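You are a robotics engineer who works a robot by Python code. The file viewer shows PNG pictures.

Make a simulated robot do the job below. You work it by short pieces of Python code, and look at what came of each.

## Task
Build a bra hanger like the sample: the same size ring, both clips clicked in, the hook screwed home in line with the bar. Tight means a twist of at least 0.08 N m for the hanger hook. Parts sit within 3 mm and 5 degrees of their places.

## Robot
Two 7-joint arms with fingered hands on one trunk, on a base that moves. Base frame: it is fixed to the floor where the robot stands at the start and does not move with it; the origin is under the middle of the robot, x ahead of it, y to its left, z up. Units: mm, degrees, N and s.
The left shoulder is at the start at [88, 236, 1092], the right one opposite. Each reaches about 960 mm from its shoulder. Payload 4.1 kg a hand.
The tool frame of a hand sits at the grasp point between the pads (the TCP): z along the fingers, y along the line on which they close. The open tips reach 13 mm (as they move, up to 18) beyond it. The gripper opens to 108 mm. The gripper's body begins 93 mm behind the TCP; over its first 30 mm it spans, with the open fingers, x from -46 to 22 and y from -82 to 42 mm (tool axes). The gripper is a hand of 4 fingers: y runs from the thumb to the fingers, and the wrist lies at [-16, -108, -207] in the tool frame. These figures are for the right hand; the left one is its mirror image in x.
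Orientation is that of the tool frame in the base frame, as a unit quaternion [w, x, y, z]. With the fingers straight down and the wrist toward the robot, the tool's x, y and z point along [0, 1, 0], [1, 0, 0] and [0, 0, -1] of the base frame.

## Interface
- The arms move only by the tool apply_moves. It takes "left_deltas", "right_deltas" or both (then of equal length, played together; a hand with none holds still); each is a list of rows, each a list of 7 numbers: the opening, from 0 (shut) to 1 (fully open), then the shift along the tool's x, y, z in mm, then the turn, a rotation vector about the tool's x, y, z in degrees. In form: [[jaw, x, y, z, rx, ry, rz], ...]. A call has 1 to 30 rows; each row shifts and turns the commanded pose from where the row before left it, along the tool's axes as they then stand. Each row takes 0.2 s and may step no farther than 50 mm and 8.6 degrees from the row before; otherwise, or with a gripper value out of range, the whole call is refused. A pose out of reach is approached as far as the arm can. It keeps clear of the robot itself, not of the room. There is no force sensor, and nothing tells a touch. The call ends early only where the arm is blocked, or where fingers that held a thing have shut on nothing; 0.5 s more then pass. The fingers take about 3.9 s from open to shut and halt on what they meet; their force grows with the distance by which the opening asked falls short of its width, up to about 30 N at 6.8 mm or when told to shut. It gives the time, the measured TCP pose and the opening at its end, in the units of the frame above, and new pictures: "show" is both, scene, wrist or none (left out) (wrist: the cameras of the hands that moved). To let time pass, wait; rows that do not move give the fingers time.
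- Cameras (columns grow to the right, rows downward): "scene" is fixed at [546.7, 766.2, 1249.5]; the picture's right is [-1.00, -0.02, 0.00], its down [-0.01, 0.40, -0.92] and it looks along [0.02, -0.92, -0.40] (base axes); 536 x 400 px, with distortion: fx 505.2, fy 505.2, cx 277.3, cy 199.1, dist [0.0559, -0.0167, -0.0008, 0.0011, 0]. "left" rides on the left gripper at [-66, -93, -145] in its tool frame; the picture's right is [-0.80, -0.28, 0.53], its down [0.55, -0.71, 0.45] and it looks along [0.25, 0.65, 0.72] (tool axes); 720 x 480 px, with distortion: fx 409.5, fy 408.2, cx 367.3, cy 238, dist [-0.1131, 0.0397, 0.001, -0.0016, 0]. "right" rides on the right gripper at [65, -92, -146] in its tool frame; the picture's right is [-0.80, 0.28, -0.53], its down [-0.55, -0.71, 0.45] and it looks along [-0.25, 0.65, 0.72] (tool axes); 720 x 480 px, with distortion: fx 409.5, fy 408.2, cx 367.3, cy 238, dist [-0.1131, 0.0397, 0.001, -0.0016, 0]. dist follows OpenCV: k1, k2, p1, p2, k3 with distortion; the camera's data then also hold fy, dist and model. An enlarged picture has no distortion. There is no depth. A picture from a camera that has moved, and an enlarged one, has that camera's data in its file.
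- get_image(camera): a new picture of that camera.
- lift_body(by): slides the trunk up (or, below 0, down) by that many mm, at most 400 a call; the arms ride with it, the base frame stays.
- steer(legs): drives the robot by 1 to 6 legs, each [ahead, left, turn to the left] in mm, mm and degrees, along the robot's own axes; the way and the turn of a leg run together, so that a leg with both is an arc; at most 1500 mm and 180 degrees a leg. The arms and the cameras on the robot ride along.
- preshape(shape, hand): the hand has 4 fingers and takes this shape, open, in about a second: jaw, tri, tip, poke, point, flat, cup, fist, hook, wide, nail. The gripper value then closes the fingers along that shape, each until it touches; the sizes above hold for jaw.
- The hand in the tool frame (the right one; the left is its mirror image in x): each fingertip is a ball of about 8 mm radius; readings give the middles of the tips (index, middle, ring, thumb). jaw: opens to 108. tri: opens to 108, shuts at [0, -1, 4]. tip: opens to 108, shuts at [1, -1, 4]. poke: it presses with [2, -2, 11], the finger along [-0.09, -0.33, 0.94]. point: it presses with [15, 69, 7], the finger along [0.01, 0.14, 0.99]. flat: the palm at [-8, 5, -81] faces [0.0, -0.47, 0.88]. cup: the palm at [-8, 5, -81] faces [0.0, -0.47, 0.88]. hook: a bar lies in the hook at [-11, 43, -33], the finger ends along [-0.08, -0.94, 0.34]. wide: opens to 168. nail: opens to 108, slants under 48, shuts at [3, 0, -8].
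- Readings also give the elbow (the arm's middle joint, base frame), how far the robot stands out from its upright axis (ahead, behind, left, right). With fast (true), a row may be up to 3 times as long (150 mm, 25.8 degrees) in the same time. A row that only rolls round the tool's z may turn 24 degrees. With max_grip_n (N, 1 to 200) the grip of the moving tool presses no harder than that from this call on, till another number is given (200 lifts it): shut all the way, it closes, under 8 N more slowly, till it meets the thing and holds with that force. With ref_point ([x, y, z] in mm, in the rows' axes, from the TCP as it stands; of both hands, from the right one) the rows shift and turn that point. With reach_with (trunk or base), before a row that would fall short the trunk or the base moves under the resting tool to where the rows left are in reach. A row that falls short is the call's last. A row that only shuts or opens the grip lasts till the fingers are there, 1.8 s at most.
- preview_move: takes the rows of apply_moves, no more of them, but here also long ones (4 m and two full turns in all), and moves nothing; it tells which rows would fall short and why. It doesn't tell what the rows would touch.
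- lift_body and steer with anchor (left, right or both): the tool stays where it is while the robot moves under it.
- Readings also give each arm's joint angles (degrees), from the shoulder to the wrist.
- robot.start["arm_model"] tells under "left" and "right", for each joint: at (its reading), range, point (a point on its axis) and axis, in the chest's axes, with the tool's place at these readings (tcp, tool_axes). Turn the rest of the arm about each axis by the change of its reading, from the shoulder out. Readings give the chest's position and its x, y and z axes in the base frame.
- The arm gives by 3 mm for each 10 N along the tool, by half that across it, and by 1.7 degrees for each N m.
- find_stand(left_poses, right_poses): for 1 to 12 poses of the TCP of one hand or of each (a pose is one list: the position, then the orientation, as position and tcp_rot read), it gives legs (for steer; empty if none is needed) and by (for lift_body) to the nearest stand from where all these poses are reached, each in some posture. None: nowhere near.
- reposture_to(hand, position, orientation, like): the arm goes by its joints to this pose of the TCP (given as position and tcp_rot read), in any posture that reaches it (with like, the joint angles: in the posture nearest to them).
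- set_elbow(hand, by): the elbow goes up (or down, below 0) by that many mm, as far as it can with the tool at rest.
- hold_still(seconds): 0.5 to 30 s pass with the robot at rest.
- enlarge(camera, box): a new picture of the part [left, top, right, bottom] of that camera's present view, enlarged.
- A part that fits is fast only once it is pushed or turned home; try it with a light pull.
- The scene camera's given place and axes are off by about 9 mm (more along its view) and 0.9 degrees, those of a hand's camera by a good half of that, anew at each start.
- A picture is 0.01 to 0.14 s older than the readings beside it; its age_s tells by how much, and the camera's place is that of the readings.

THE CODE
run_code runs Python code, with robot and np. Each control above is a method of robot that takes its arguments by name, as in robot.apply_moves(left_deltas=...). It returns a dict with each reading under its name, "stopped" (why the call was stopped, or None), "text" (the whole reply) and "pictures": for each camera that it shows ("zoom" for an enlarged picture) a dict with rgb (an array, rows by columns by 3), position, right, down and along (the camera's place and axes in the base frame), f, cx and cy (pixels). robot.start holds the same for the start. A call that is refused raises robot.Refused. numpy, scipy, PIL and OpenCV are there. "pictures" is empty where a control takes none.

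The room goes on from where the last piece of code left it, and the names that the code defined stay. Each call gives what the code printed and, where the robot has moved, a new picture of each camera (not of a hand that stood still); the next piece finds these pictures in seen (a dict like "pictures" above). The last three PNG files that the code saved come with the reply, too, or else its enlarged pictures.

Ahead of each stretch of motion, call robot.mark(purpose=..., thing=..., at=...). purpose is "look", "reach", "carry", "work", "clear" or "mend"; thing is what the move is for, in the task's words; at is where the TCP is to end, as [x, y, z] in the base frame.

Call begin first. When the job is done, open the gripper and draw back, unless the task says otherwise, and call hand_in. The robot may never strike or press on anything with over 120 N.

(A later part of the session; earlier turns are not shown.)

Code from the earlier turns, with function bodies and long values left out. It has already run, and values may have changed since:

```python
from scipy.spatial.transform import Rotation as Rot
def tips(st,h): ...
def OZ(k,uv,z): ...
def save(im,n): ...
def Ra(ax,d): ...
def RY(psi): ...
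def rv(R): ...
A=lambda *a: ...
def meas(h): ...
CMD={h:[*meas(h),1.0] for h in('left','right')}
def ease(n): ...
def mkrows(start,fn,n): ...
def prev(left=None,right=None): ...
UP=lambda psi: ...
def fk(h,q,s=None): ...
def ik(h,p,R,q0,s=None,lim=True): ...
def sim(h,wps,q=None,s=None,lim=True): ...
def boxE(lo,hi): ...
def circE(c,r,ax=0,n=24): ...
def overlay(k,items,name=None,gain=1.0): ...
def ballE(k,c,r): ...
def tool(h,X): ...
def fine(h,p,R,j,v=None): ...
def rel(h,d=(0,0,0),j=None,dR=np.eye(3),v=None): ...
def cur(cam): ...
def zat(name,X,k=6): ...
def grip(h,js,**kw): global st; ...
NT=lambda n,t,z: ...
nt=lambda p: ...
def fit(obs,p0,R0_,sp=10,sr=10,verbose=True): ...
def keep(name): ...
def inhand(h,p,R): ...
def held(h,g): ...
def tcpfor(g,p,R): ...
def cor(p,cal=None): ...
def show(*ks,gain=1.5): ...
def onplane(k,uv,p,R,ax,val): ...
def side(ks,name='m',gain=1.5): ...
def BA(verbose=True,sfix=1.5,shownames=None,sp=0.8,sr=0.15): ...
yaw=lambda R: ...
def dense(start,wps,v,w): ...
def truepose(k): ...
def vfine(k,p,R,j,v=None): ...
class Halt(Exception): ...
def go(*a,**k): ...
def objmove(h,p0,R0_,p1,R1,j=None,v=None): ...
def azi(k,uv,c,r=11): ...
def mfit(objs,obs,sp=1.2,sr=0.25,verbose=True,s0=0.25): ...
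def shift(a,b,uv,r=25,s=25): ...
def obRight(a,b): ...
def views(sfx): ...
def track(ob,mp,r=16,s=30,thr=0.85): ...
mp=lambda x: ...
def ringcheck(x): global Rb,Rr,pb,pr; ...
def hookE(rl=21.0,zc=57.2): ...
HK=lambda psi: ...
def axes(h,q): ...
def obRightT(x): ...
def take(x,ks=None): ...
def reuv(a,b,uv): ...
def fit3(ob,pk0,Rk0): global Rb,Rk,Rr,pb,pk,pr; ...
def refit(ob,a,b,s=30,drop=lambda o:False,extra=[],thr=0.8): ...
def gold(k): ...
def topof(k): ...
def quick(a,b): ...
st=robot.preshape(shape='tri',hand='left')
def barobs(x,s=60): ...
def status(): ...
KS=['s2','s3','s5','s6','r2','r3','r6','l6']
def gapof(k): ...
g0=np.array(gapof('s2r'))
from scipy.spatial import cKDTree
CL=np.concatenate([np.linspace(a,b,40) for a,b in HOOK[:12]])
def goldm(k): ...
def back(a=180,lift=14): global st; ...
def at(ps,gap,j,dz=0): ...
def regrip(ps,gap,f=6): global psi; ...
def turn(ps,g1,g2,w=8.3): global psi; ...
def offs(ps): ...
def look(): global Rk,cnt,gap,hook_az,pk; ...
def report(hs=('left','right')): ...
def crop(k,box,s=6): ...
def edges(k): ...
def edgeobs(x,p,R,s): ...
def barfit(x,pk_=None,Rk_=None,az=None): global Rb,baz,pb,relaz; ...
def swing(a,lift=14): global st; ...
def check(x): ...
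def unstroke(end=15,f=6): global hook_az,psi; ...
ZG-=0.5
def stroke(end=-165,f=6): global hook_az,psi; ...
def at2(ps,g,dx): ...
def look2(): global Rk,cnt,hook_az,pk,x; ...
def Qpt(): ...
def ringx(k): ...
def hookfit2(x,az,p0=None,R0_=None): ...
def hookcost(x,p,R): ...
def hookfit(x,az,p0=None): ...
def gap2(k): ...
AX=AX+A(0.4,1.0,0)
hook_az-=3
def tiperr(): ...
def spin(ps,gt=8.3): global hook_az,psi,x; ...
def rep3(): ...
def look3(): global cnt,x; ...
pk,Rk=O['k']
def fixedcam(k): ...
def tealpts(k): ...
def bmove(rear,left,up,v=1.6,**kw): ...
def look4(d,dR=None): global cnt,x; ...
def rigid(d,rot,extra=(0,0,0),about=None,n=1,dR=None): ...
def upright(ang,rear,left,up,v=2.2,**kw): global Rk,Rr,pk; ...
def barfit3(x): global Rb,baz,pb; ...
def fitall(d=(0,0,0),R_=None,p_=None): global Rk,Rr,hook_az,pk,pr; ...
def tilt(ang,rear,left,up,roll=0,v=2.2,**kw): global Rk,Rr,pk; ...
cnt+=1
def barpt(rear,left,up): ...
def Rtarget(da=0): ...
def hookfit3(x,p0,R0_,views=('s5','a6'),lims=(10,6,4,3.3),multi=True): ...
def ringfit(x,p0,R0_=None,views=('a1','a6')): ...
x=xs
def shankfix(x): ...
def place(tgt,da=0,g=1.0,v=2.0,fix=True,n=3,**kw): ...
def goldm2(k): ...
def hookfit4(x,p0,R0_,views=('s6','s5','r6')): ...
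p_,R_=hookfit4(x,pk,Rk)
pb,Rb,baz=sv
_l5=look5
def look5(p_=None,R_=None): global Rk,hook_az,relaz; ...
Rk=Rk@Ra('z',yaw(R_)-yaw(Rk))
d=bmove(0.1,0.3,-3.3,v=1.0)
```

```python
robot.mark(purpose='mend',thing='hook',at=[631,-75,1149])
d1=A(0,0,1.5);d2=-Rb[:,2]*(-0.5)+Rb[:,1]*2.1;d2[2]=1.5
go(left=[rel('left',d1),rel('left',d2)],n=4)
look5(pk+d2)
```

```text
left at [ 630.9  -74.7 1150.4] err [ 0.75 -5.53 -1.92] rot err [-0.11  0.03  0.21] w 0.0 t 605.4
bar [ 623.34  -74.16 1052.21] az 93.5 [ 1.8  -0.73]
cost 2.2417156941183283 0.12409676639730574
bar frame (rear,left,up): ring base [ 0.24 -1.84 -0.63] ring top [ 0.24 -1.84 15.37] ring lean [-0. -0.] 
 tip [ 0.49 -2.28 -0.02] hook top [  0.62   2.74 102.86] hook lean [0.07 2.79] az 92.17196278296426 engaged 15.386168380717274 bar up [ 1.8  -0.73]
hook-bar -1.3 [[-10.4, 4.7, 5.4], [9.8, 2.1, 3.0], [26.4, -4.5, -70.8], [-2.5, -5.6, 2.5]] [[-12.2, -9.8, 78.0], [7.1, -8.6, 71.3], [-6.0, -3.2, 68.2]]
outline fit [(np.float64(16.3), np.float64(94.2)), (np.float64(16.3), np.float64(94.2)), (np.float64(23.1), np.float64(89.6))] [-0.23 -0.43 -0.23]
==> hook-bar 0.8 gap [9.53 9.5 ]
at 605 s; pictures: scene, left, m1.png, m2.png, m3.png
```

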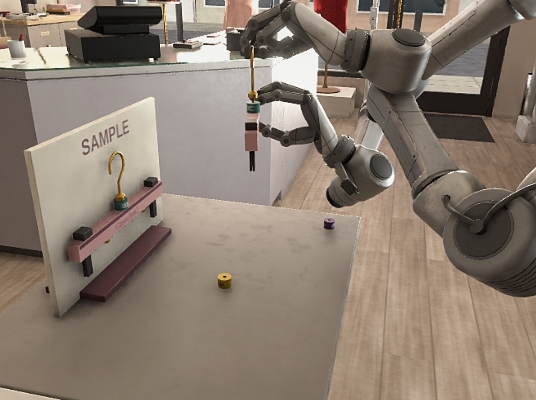

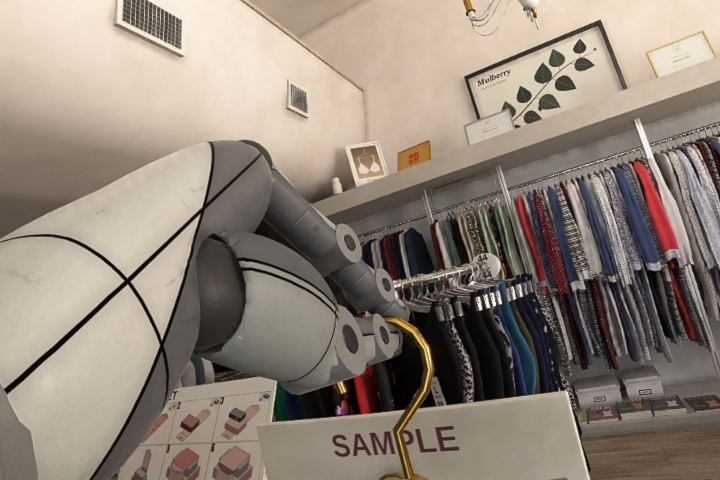

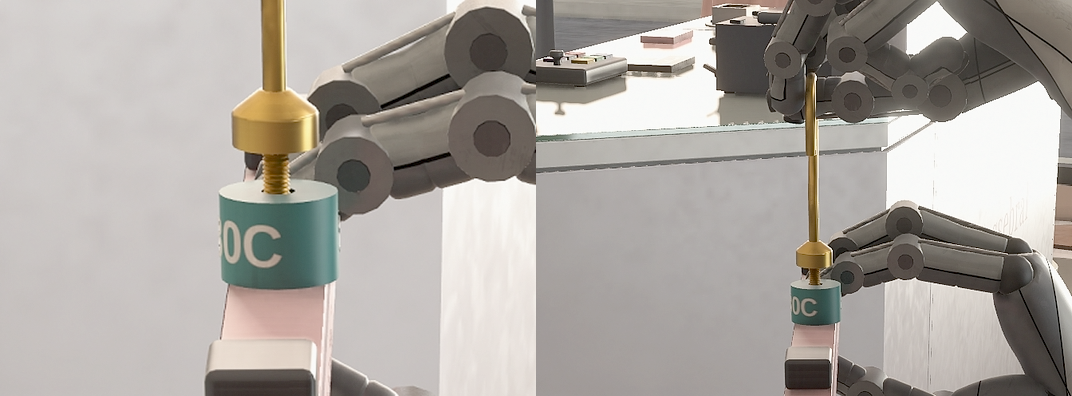

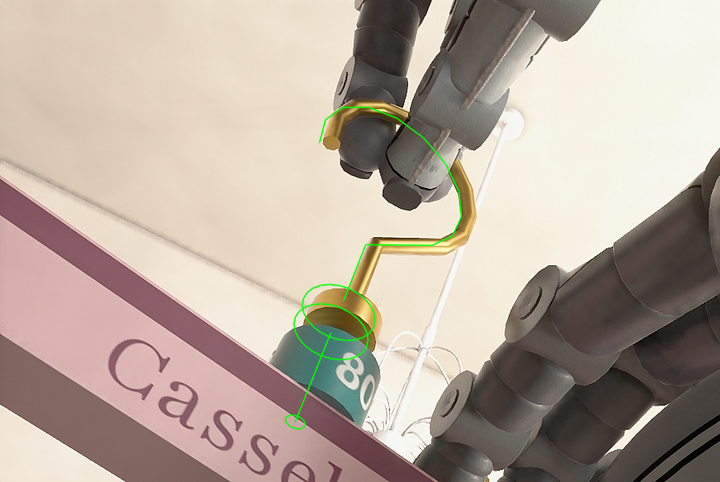

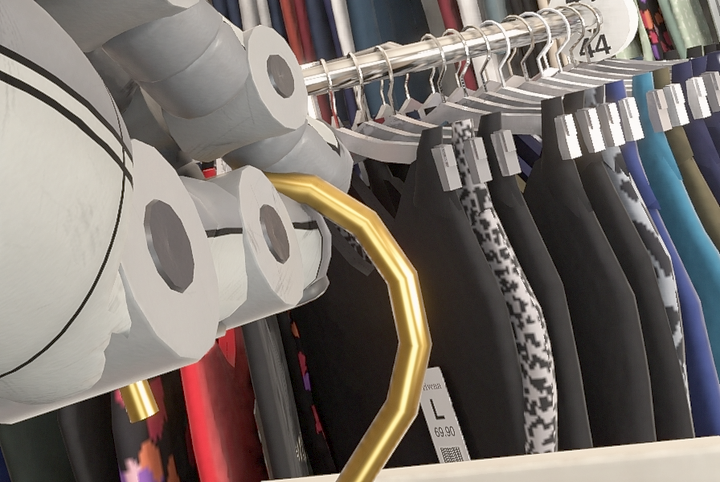

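```python
d=bmove(0,0,2.0,v=1.0);look5(pk+d)
```

```text
left at [ 631.1  -73.3 1151.6] err [ 0.95 -4.13 -2.72] rot err [-0.11  0.03  0.21] w 0.0 t 606.3
bar [ 623.38  -74.16 1052.39] az 93.4 [ 1.88 -0.96]
cost 2.229198263145264 0.11907748612833166
bar frame (rear,left,up): ring base [-1.1   0.4  -0.55] ring top [-1.1   0.4  15.45] ring lean [ 0. -0.] 
 tip [-1.5   0.34  1.81] hook top [  0.11   2.96 104.77] hook lean [0.9  1.46] az 92.14123445763376 engaged 13.638963988097599 bar up [ 1.88 -0.96]
hook-bar -1.2 [[-10.4, 4.7, 5.4], [9.6, 2.4, 1.9], [26.4, -4.5, -70.8], [-2.5, -5.6, 2.5]] [[-10.6, -10.3, 77.6], [8.7, -8.4, 71.1], [-4.6, -4.0, 67.6]]
outline fit [(np.float64(17.0), np.float64(93.6)), (np.float64(17.0), np.float64(93.6)), (np.float64(22.3), np.float64(89.3))] [-0.19 -0.38 -0.22]
==> hook-bar 0.3 gap [11.02 10.87]
at 606 s; pictures: scene, m1.png, m2.png, m3.png
```

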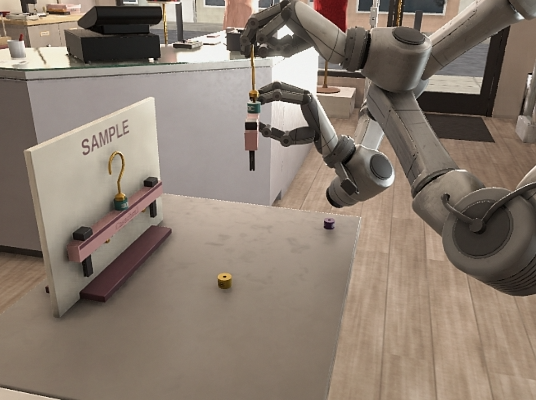

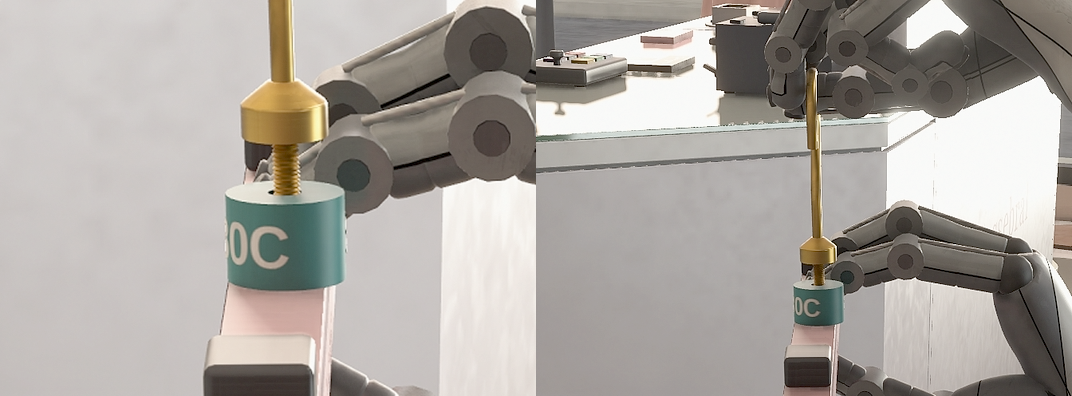

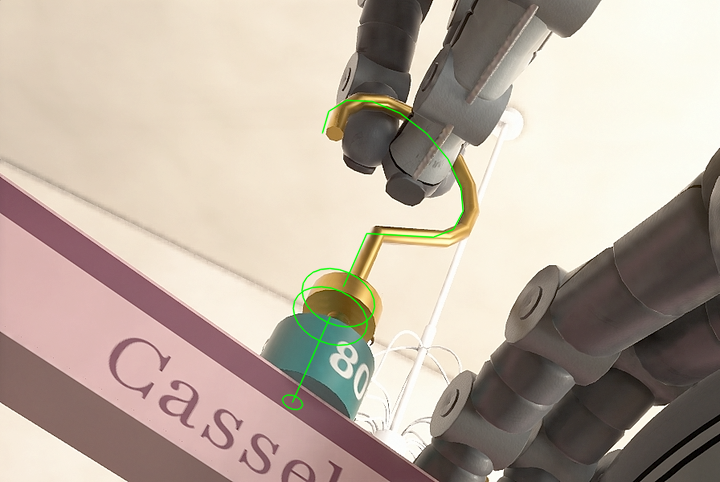

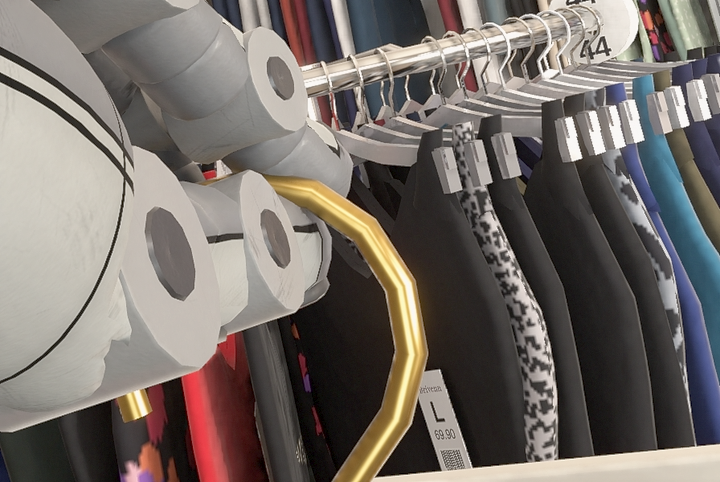

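```python
d=bmove(1.3,-0.2,-0.8,v=1.0);look5(pk+d);print(shankfix(x))
```

```text
left at [ 631.6  -74.7 1152.7] err [ 0.14 -5.41 -0.82] rot err [-0.11  0.03  0.21] w 0.0 t 607.2
bar [ 623.37  -74.16 1052.39] az 93.4 [ 1.85 -0.96]
cost 2.3771225636632565 0.13127528856791615
bar frame (rear,left,up): ring base [-1.    0.56 -0.56] ring top [-1.    0.56 15.44] ring lean [-0.  0.] 
 tip [-0.16  0.66  1.72] hook top [  1.05   2.56 104.7 ] hook lean [0.67 1.06] az 92.66765569713878 engaged 13.715314366475766 bar up [ 1.85 -0.96]
hook-bar -0.7 [[-10.4, 4.7, 5.4], [9.6, 2.4, 1.9], [26.4, -4.5, -70.8], [-2.5, -5.5, 3.1]] [[-11.7, -9.8, 78.8], [7.5, -8.0, 72.2], [-5.9, -4.0, 68.6]]
outline fit [(np.float64(14.2), np.float64(94.6)), (np.float64(14.2), np.float64(94.6)), (np.float64(14.2), np.float64(94.6))] [-0.25 -0.37 -0.22]
==> hook-bar 1.2 gap [11.05 10.88]
[0. 0. 0.]
at 607 s; pictures: scene, m1.png, m2.png, m3.png
```

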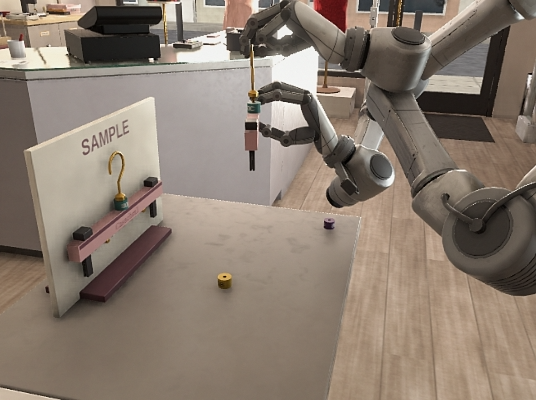

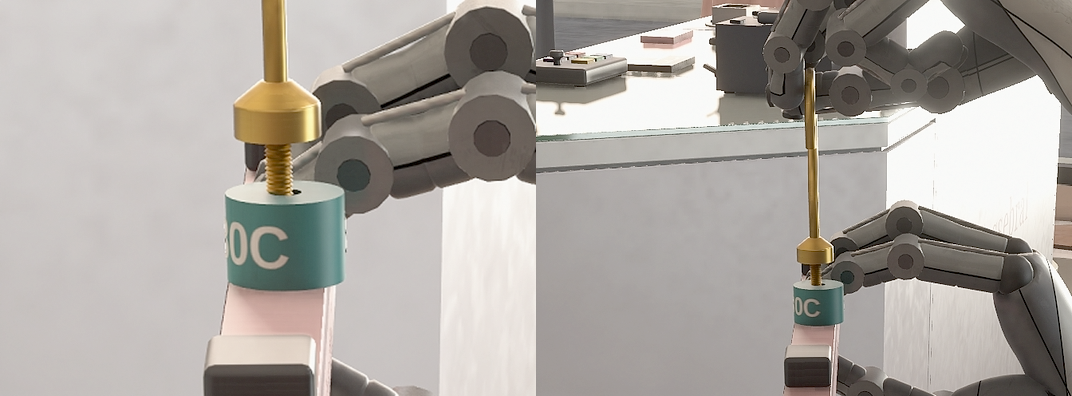

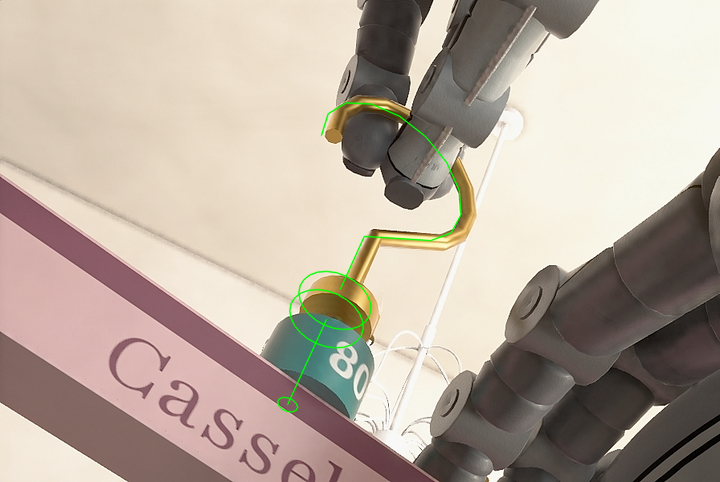

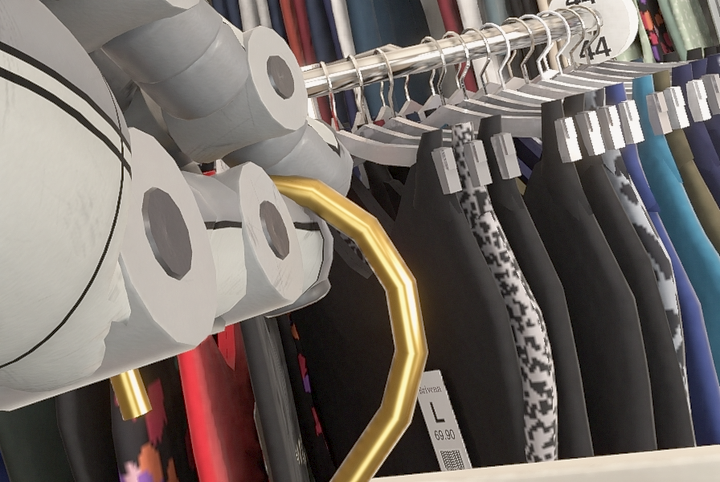

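```python
robot.mark(purpose='carry',thing='hook',at=[631.5,-75,1145])
d=bmove(0,0,-2.8,v=1.0);look5(pk+d)
```

```text
left at [ 631.8  -74.8 1149.7] err [ 0.34 -5.51 -1.02] rot err [-0.11  0.03  0.21] w 0.0 t 608.3
bar [ 623.34  -74.17 1052.39] az 93.4 [ 1.86 -0.95]
cost 2.1699882182859596 0.13785945902289323
bar frame (rear,left,up): ring base [-0.02  0.19 -0.58] ring top [-0.02  0.19 15.42] ring lean [-0.  0.] 
 tip [ 0.74  0.07 -1.24] hook top [  1.65   2.14 101.73] hook lean [0.51 1.15] az 92.78312266840904 engaged 16.66380214114389 bar up [ 1.86 -0.95]
hook-bar -0.6 [[-10.4, 4.7, 5.4], [9.6, 2.4, 1.9], [26.4, -4.5, -70.8], [-2.5, -5.5, 3.1]] [[-11.5, -9.4, 78.8], [7.8, -7.7, 72.2], [-5.7, -3.6, 68.6]]
outline fit [(np.float64(16.0), np.float64(94.6)), (np.float64(16.0), np.float64(94.6)), (np.float64(16.0), np.float64(94.6))] [-0.26 -0.48 -0.22]
==> hook-bar 1.2 gap [8.65 8.59]
at 608 s; pictures: scene, m1.png, m2.png, m3.png
```

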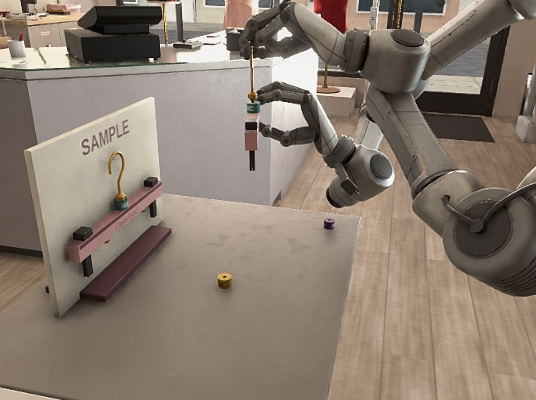

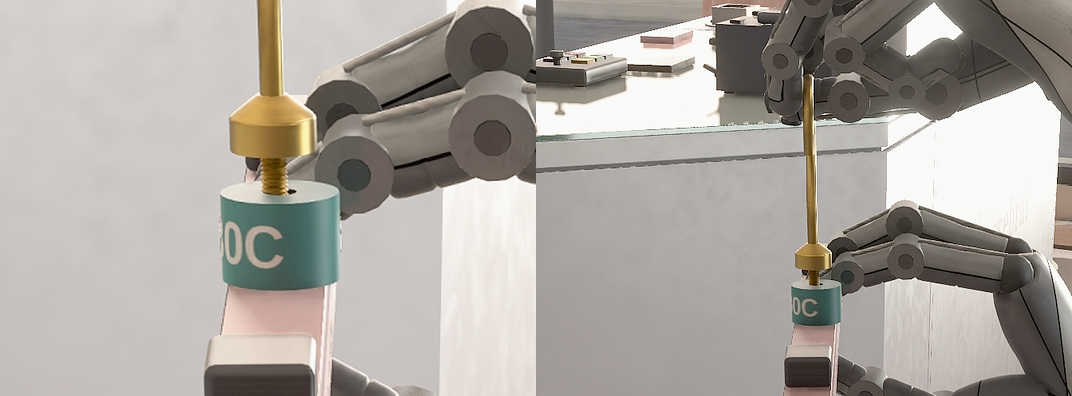

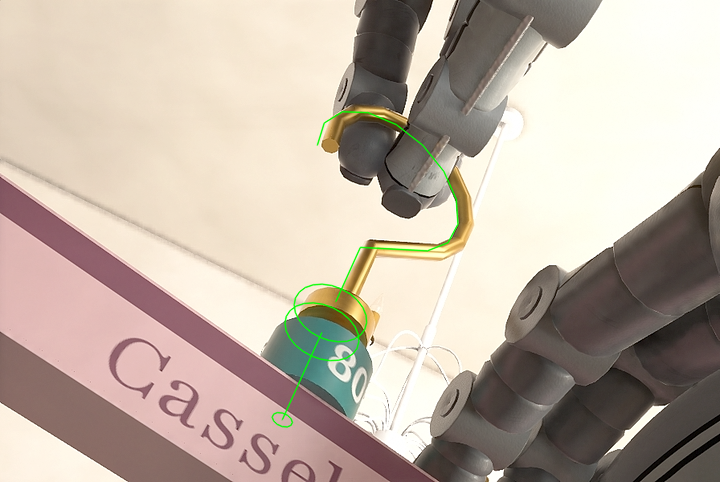

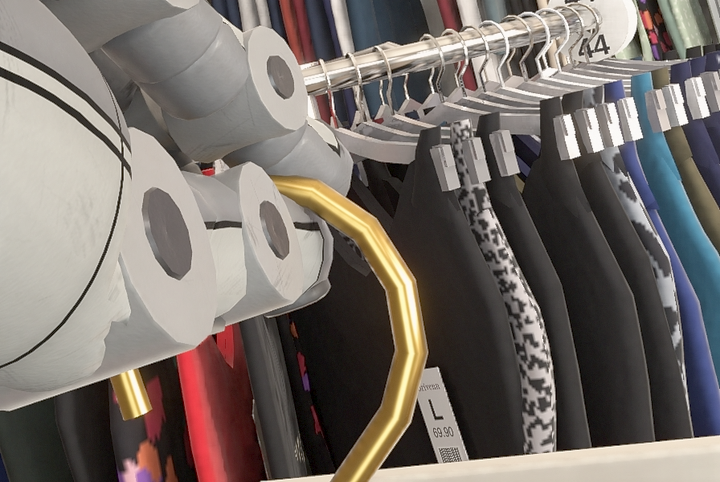

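```python
d=bmove(-0.6,-0.2,-2.8,v=1.0);look5(pk+d)
```

```text
left at [ 632.1  -75.6 1144.2] err [ 1.23 -6.07 -3.72] rot err [-0.11  0.03  0.21] w 0.0 t 609.4
bar [ 623.44  -74.16 1052.28] az 93.3 [ 1.95 -0.71]
cost 2.209895127694135 0.16963677997773224
bar frame (rear,left,up): ring base [ 0.21 -1.27 -0.6 ] ring top [ 0.21 -1.27 15.4 ] ring lean [ 0. -0.] 
 tip [ 0.68 -0.83 -5.2 ] hook top [ 1.36  0.45 97.78] hook lean [0.38 0.71] az 92.55683059243134 engaged 20.607676293097022 bar up [ 1.95 -0.71]
hook-bar -0.8 [[-10.4, 4.7, 5.4], [9.6, 2.4, 1.9], [26.4, -4.5, -70.8], [-2.5, -5.5, 3.1]] [[-11.0, -9.9, 77.4], [8.2, -8.1, 70.7], [-5.3, -4.1, 67.2]]
outline fit [(np.float64(15.2), np.float64(94.7)), (np.float64(15.2), np.float64(94.7)), (np.float64(24.1), np.float64(90.1))] [-0.24 -0.39 -0.21]
==> hook-bar 1.4 gap [3.76 3.71]
at 609 s; pictures: scene, left, m1.png, m2.png, m3.png
```

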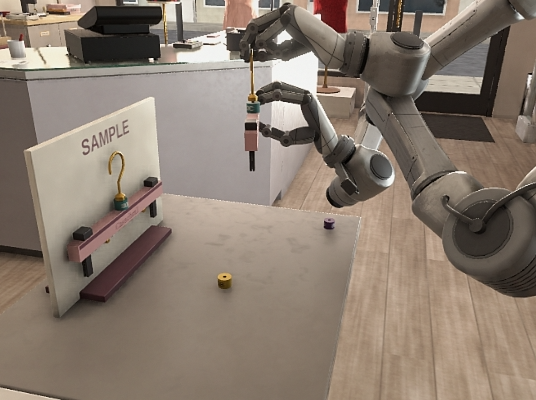

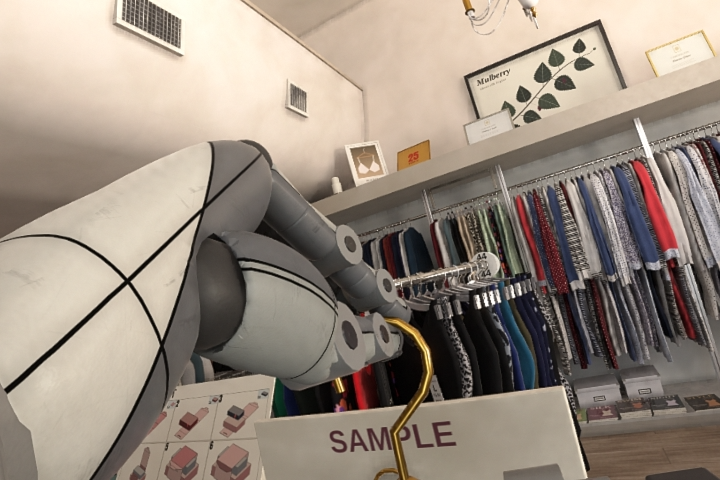

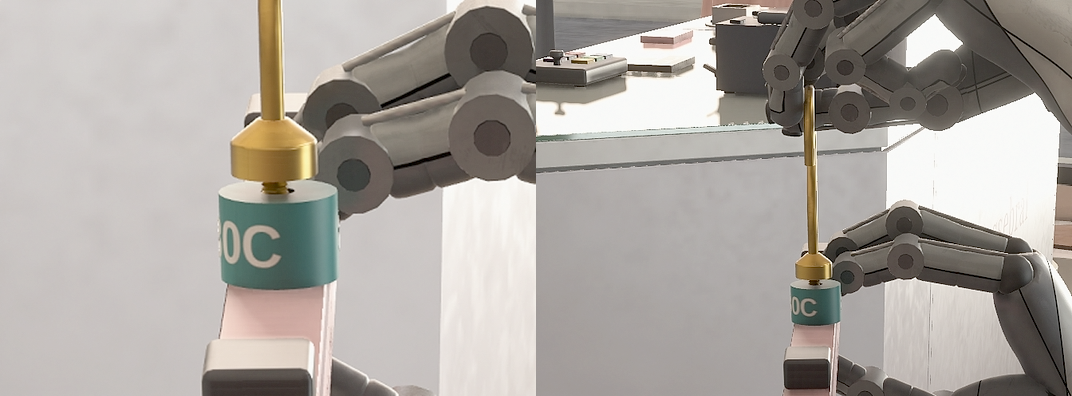

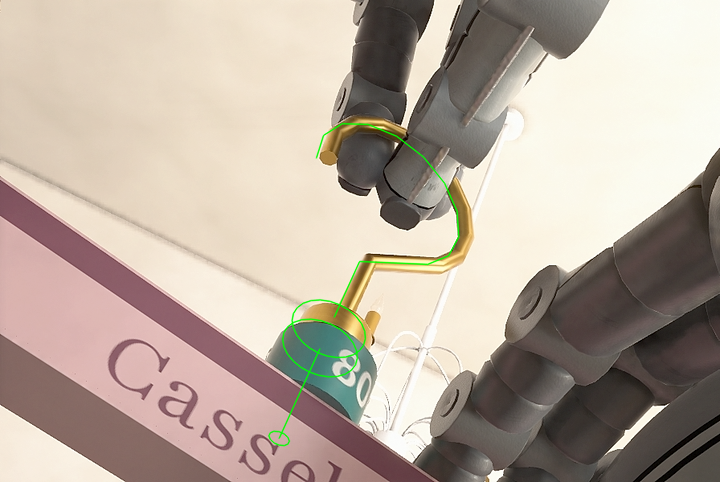

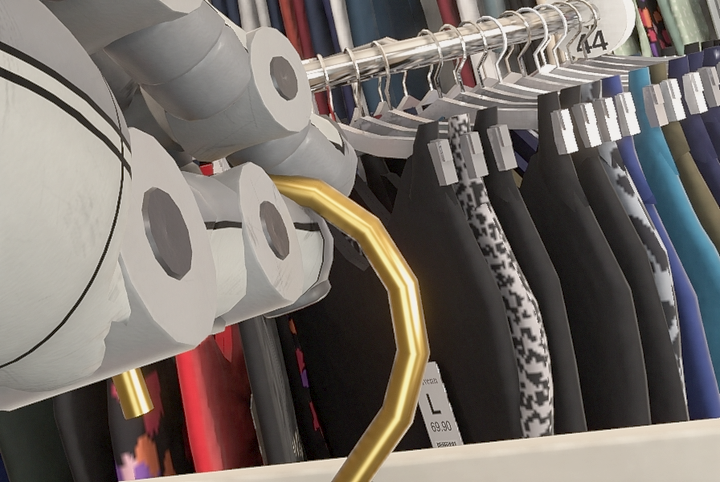

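```python
robot.mark(purpose='work',thing='hook',at=[631.5,-75,1143.5])
d=bmove(-0.4,0.1,-1.0,v=0.6);look5(pk+d)
```

```text
left at [ 632.2  -74.3 1144.8] err [ 1.74 -4.85 -2.12] rot err [-0.11  0.03  0.21] w 0.0 t 610.3
bar [ 623.33  -74.16 1052.14] az 93.6 [ 1.84 -0.44]
cost 2.147163852382098 0.21945821419298578
bar frame (rear,left,up): ring base [ 0.05 -1.24 -0.68] ring top [ 0.05 -1.24 15.32] ring lean [-0. -0.] 
 tip [ 0.28 -0.52 -5.74] hook top [ 0.79  0.59 97.25] hook lean [0.28 0.62] az 92.4678142021066 engaged 21.059640723394573 bar up [ 1.84 -0.44]
hook-bar -1.1 [[-11.4, 3.7, 4.7], [9.6, 2.4, 1.9], [26.4, -4.5, -70.8], [-2.5, -5.5, 3.1]] [[-11.3, -9.7, 78.4], [8.9, -9.0, 72.0], [-4.5, -5.0, 68.4]]
outline fit [(np.float64(15.0), np.float64(94.7)), (np.float64(15.0), np.float64(94.7)), (np.float64(23.7), np.float64(90.1))] [-0.23 -0.35 -0.22]
==> hook-bar 1.1 gap [3.79 3.77]
at 610 s; pictures: scene, m1.png, m2.png, m3.png
```

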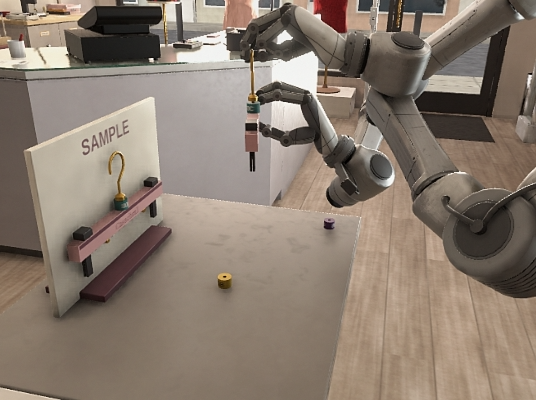

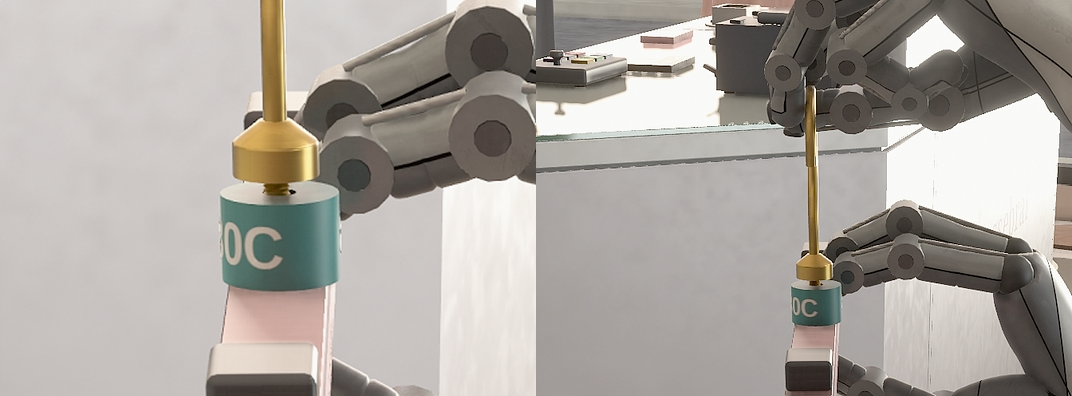

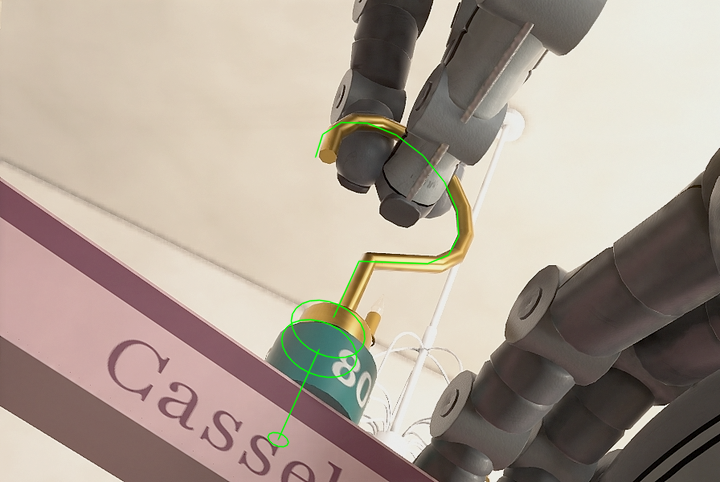

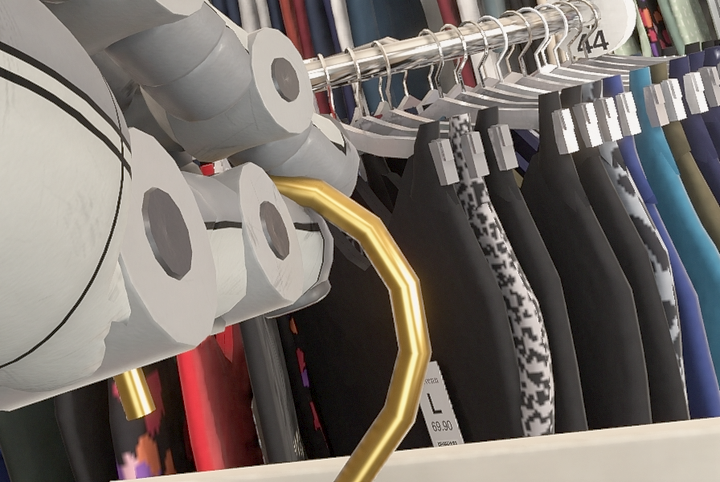

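```python
grip('left',[0.22]);look5()
```

```text
left at [ 632.2  -74.1 1144.8] err [ 1.74 -4.65 -2.12] rot err [-0.11  0.03  0.21] w 21.4 t 612.2
bar [ 623.39  -74.16 1052.38] az 93.4 [ 1.9  -0.92]
cost 2.140251814501549 0.18090925324850776
bar frame (rear,left,up): ring base [ 0.28 -1.09 -0.63] ring top [ 0.28 -1.09 15.37] ring lean [-0.  0.] 
 tip [ 0.62 -0.69 -5.28] hook top [ 1.14  0.33 97.71] hook lean [0.29 0.56] az 92.39068505615839 engaged 20.651926120772607 bar up [ 1.9  -0.92]
hook-bar -1.0 [[-10.1, 19.7, 4.4], [9.0, 18.9, 4.0], [27.4, -7.9, -60.2], [0.2, -19.9, 3.9]] [[-5.1, -16.6, 91.2], [12.8, -18.0, 84.7], [-4.3, 1.1, 54.3]]
outline fit [(np.float64(17.2), np.float64(94.3)), (np.float64(17.2), np.float64(94.3)), (np.float64(26.1), np.float64(89.9))] [-0.28 -0.4  -0.22]
==> hook-bar 0.9 gap [3.72 3.66]
at 612 s; pictures: scene, left, m1.png, m2.png, m3.png
```

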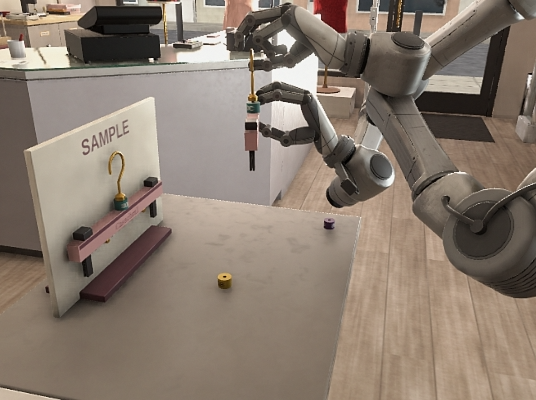

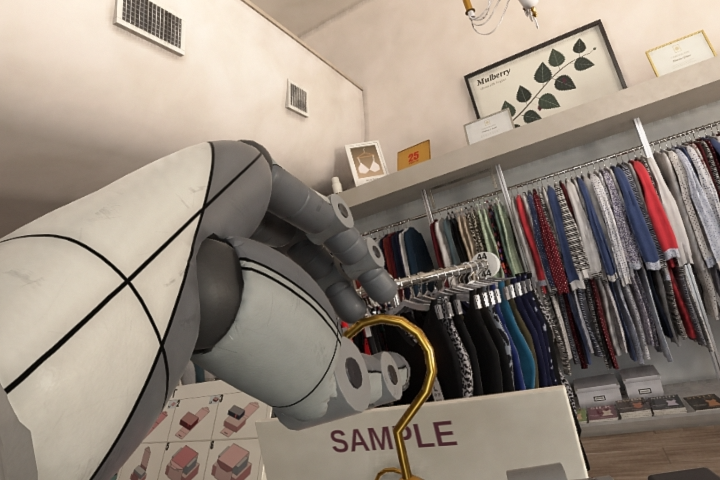

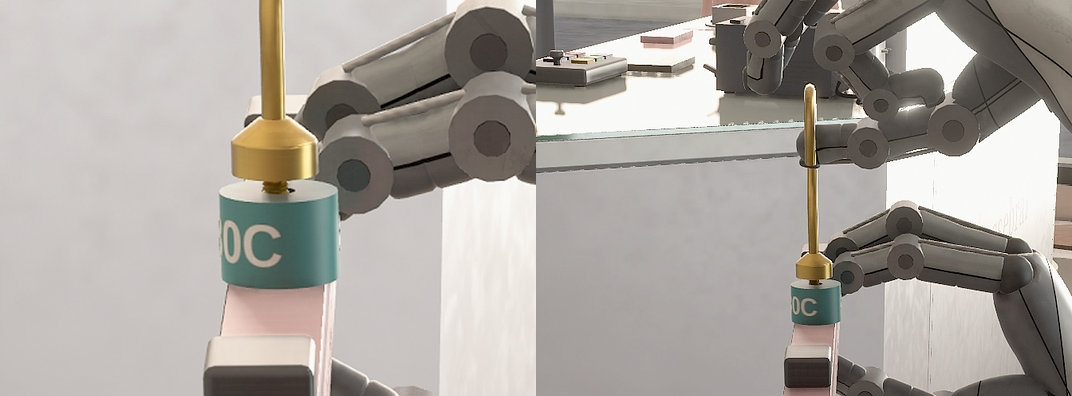

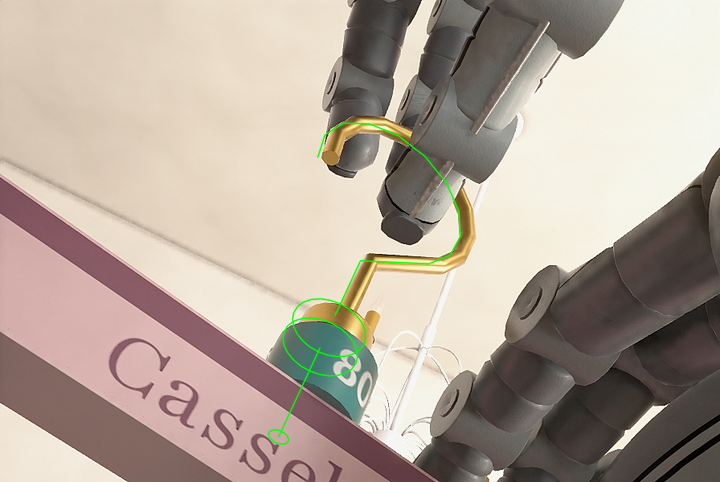

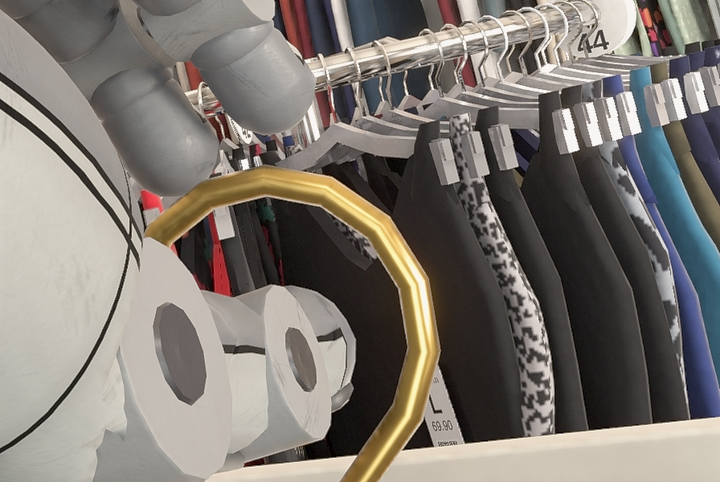

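```python
p0,R0c,j0=CMD['left'];pm,Rm=meas('left');print(p0,pm,R0c,pk+78*Rk[:,2],st['left_joints'] if 'left_joints' in st else [k for k in st])
psi=4.0
tgt=at(psi,4.0,0.22,9);print(tgt)
from scipy.spatial.transform import Slerp
sl=Slerp([0,1],Rot.from_matrix([R0c,tgt[1]]))
W=[[p0+A(-9,0,4),sl(0.15).as_matrix(),0.26],[p0+A(-8,0,9),sl(0.55).as_matrix(),0.26],tgt]
ft=np.array(st['left_fingertips']);wire=pk+CL@Rk.T;off=pm-p0
pts=[[p0,R0c,j0]]+W
for a,b in zip(pts[:-1],pts[1:]):
    s2=Slerp([0,1],Rot.from_matrix([a[1],b[1]]))
    for f in np.linspace(0,1,5):
        p=a[0]+f*(b[0]-a[0])+off;R=s2(f).as_matrix();j=a[2]+f*(b[2]-a[2]);t=ft.copy();t[:2,1]+=(j-0.22)*54;t[3,1]-=(j-0.22)*54
        T=p+t@R.T;print(np.round(cKDTree(wire).query(T)[0]-10,1),((T-pk)@Rk)[[0,1,3]].round(0).tolist())
o=prev(left=W+[at(-80,4,0),at(-165,4,0)])
```

```text
[ 630.46  -69.45 1146.92] [ 632.2  -74.1 1144.8] [[ 0.07  0.49  0.87]
 [ 0.95  0.24 -0.21]
 [-0.31  0.84 -0.45]] [ 627.75  -75.32 1150.  ] ['stopped', 'text', 'time_s', 'left_position', 'left_tcp_rot', 'left_width', 'left_shape', 'left_fingertips', 'left_joint angles', 'left_elbow', 'right_position', 'right_tcp_rot', 'right_width', 'right_shape', 'right_fingertips', 'right_joint angles', 'right_elbow', "left joints allow a turn about the tool's z of", 'trunk travel left (down, up)', 'robot x, y, heading', 'stands out', 'chest position', 'chest axes', 'pictures']
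[array([ 627.19,  -68.89, 1160.4 ]), array([[-0.07,  1.  ,  0.  ],
       [ 1.  ,  0.07,  0.  ],
       [ 0.  ,  0.  , -1.  ]]), 0.22]
[11.2 10.8 44.7  5.5] [[-6.0, -16.0, 91.0], [12.0, -18.0, 85.0], [-4.0, 1.0, 54.0]]
[10.7  9.9 47.4  6.7] [[-6.0, -15.0, 92.0], [12.0, -17.0, 86.0], [-4.0, 5.0, 55.0]]
[10.3  9.1 50.   8.5] [[-6.0, -14.0, 93.0], [12.0, -15.0, 87.0], [-4.0, 8.0, 56.0]]
[10.   8.5 52.6 10.6] [[-6.0, -12.0, 93.0], [12.0, -14.0, 87.0], [-3.0, 11.0, 56.0]]
[ 9.8  8.  55.  13. ] [[-6.0, -11.0, 94.0], [13.0, -12.0, 88.0], [-3.0, 15.0, 57.0]]
[ 9.8  8.  55.  13. ] [[-6.0, -11.0, 94.0], [13.0, -12.0, 88.0], [-3.0, 15.0, 57.0]]
[10.4  8.7 55.7 14. ] [[-6.0, -13.0, 93.0], [12.0, -14.0, 88.0], [-2.0, 16.0, 59.0]]
[11.   9.3 56.6 13.9] [[-7.0, -15.0, 92.0], [12.0, -15.0, 88.0], [-1.0, 18.0, 62.0]]
[11.4  9.9 57.7 13.6] [[-7.0, -16.0, 91.0], [11.0, -16.0, 87.0], [-1.0, 20.0, 65.0]]
[11.6 10.3 58.9 13.3] [[-8.0, -17.0, 90.0], [11.0, -17.0, 87.0], [-0.0, 21.0, 68.0]]
[11.6 10.3 58.9 13.3] [[-8.0, -17.0, 90.0], [11.0, -17.0, 87.0], [-0.0, 21.0, 68.0]]
[11.9 10.7 59.9 11.9] [[-8.0, -19.0, 88.0], [11.0, -18.0, 86.0], [1.0, 21.0, 71.0]]
[12.  11.1 60.8 10.7] [[-8.0, -20.0, 86.0], [11.0, -19.0, 85.0], [1.0, 20.0, 75.0]]
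[11.9 11.3 61.9  9.8] [[-9.0, -20.0, 84.0], [11.0, -20.0, 84.0], [2.0, 20.0, 78.0]]
[11.7 11.4 63.3  9.2] [[-8.0, -21.0, 83.0], [11.0, -20.0, 83.0], [2.0, 19.0, 82.0]]
every row is in reach
left fingertips at the last pose, as now bent (base frame): [[605.0, -73.0, 1146.0], [611.0, -91.0, 1146.0], [641.0, -102.0, 1210.0], [646.0, -73.0, 1146.0]]
at 612 s; pictures: scene
```

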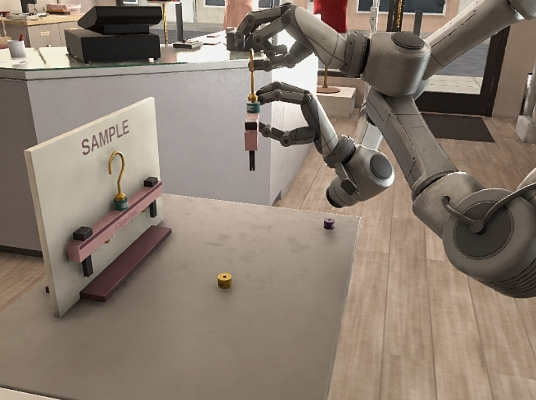

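```python
robot.mark(purpose='reach',thing='hook',at=[628,-75,1153])
go(left=W,v=5,w=5)
look5();print(st['left_elbow'],st["left joints allow a turn about the tool's z of"],pk+78*Rk[:,2]);side(['s6'+x,'r6'+x],'m3')
```

```text
left at [ 625.3  -76.  1157.7] err [-1.89 -7.11 -2.7 ] rot err [-1.26 -5.72  0.46] w 23.9 t 616.0
bar [ 623.42  -74.16 1052.36] az 93.4 [ 1.9  -0.92]
cost 2.1971566607579303 0.15785689795938296
bar frame (rear,left,up): ring base [ 0.18 -1.17 -0.66] ring top [ 0.18 -1.17 15.34] ring lean [0. 0.] 
 tip [ 0.66 -0.73 -5.56] hook top [ 1.11  0.5  97.43] hook lean [0.25 0.68] az 92.30848938437444 engaged 20.900998596614837 bar up [ 1.9  -0.92]
hook-bar -1.1 [[-9.2, 18.5, 3.5], [8.7, 19.8, 4.3], [27.4, -7.9, -60.2], [0.3, -20.7, 3.1]] [[-9.3, -16.4, 85.3], [8.6, -17.1, 84.0], [-1.3, 22.8, 80.1]]
outline fit [(np.float64(17.1), np.float64(94.6)), (np.float64(17.1), np.float64(94.6)), (np.float64(24.4), np.float64(90.3))] [-0.28 -0.45 -0.22]
==> hook-bar 1.3 gap [3.72 3.65]
[361.5, 80.3, 1081.4] [250.0, 0.0] [ 627.73  -75.15 1149.7 ]
at 616 s; pictures: scene, left, m1.png, m2.png, m3.png
```

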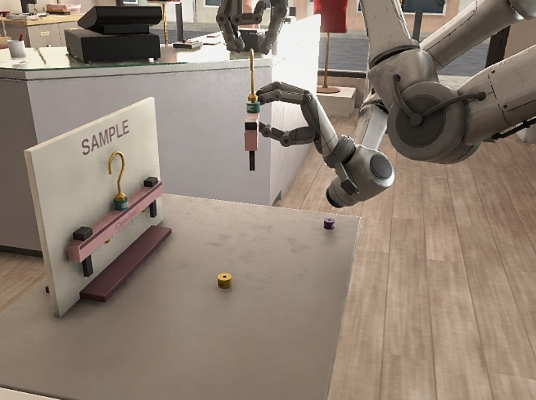

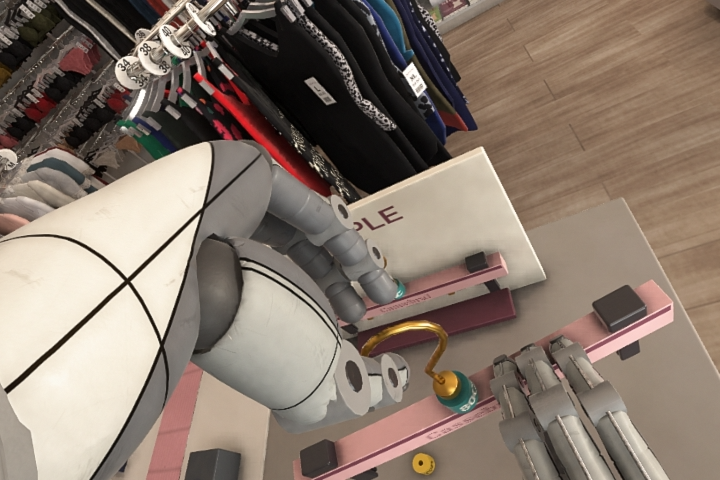

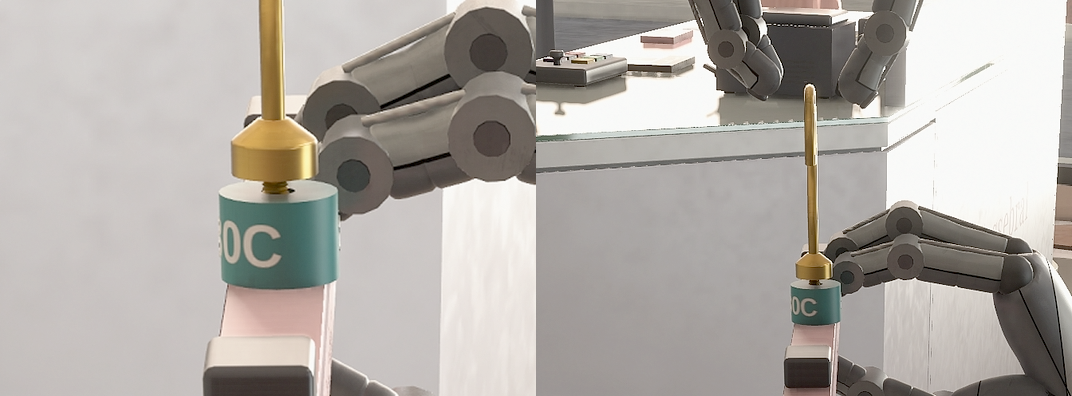

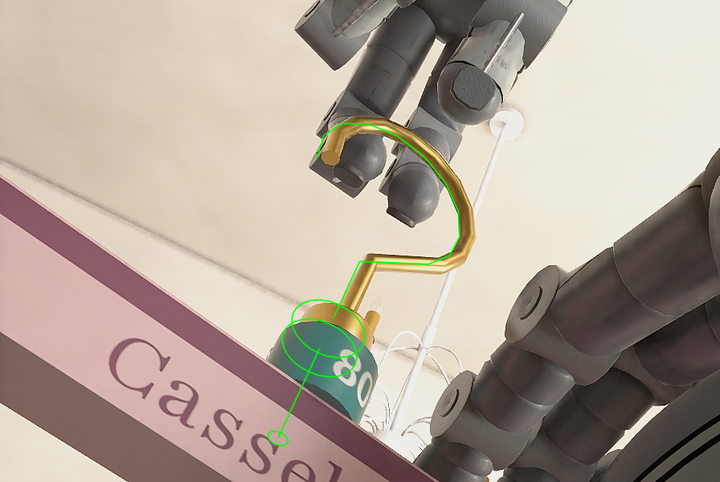

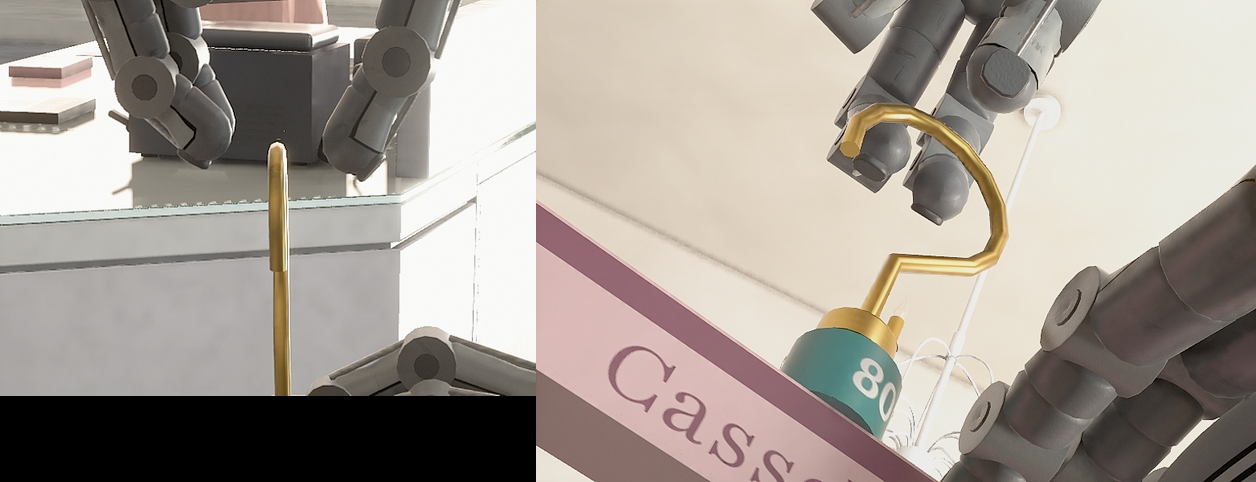

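```python
print(st['text']);print([(j['range']) for j in robot.start['arm_model']['left']['joints']] if 'joints' in robot.start['arm_model']['left'] else robot.start['arm_model']['left'])
o=robot.preview_move(left_deltas=[[0.22,0,0,0,0,0,0]]);print(o['text']);print(tips(st,'left'))
```

```text
time_s: 616.0
left_position: [625.3, -76.0, 1157.7]
left_tcp_rot: [0.044, 0.678, 0.733, 0.026]
left_width: 23.9
left_shape: tri
left_fingertips: [[-9.2, 18.5, 3.5], [8.7, 19.8, 4.3], [27.4, -7.9, -60.2], [0.3, -20.7, 3.1]]
left_joint angles: [53.7, -14.8, -25.7, 98.3, -15.6, -115.8, 40.9]
left_elbow: [361.5, 80.3, 1081.4]
left hand out of reach, approached as far as the arm can: row 13 (row 13: the arm would meet the robot's body; short by 1.0 mm and 3.0 degrees)
right_position: [622.2, -115.6, 1037.3]
right_tcp_rot: [0.488, 0.51, 0.491, 0.51]
right_width: 24.8
right_shape: jaw
right_fingertips: [[7.7, 19.3, 4.4], [-10.1, 20.2, 2.8], [-27.1, 20.9, -0.3], [0.0, -17.0, 1.4]]
right_joint angles: [39.1, 37.4, -82.8, 89.6, -82.7, -92.4, 125.7]
right_elbow: [321.1, -420.5, 1055.6]
left joints allow a turn about the tool's z of: [250.0, 0.0]
trunk travel left (down, up): [-800.0, 140.0]
robot x, y, heading: [-5.8, 0.4, -0.3]
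stands out: [684.0, 289.0, 321.0, 495.0]
chest position: [5.9, -1.7, 1293.2]
chest axes: [[1.0, 0.0, -0.0041], [0.0, 1.0, 0.0014], [0.0041, -0.0014, 1.0]]
{'at': [56.23, 59.27, -25.53, 124.85, 60.6, -103.96, 58.7], 'range': [[-66.0, 170.0], [-23.0, 147.0], [-147.0, 147.0], [2.0, 144.0], [-164.0, 164.0], [-115.0, 115.0], [-172.0, 172.0]], 'point': [[65.9, 165.8, 0.5], [83.9, 236.5, 9.8], [154.9, 324.1, -12.5], [343.8, 513.2, -49.5], [399.9, 436.7, 6.5], [501.3, 284.4, 152.1], [534.6, 284.4, 108.4]], 'axis': [[0.0011, -0.9554, -0.2954], [0.5529, -0.2455, 0.7963], [-0.6177, -0.7621, 0.1939], [0.2664, -0.4348, -0.8602], [-0.2541, 0.8292, -0.4978], [-0.6792, -0.5195, -0.5185], [-0.6069, 0.0002, 0.7947]], 'slides': [False, False, False, False, False, False, False], 'tcp': [610.8, 268.2, -54.2], 'tool_axes': [[0.0002, 1.0, -0.0001], [1.0, -0.0002, 0.0064], [0.0064, -0.0001, -1.0]]}
every row is in reach
left fingertips at the last pose, as now bent (base frame): [[647.0, -82.0, 1156.0], [646.0, -64.0, 1155.0], [611.0, -47.0, 1215.0], [607.0, -75.0, 1152.0]]
[[ 644.71  -83.79 1156.3 ]
 [ 644.71  -65.86 1155.1 ]
 [ 609.36  -48.02 1216.01]
 [ 605.05  -77.4  1152.58]]
at 616 s; pictures: scene
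```

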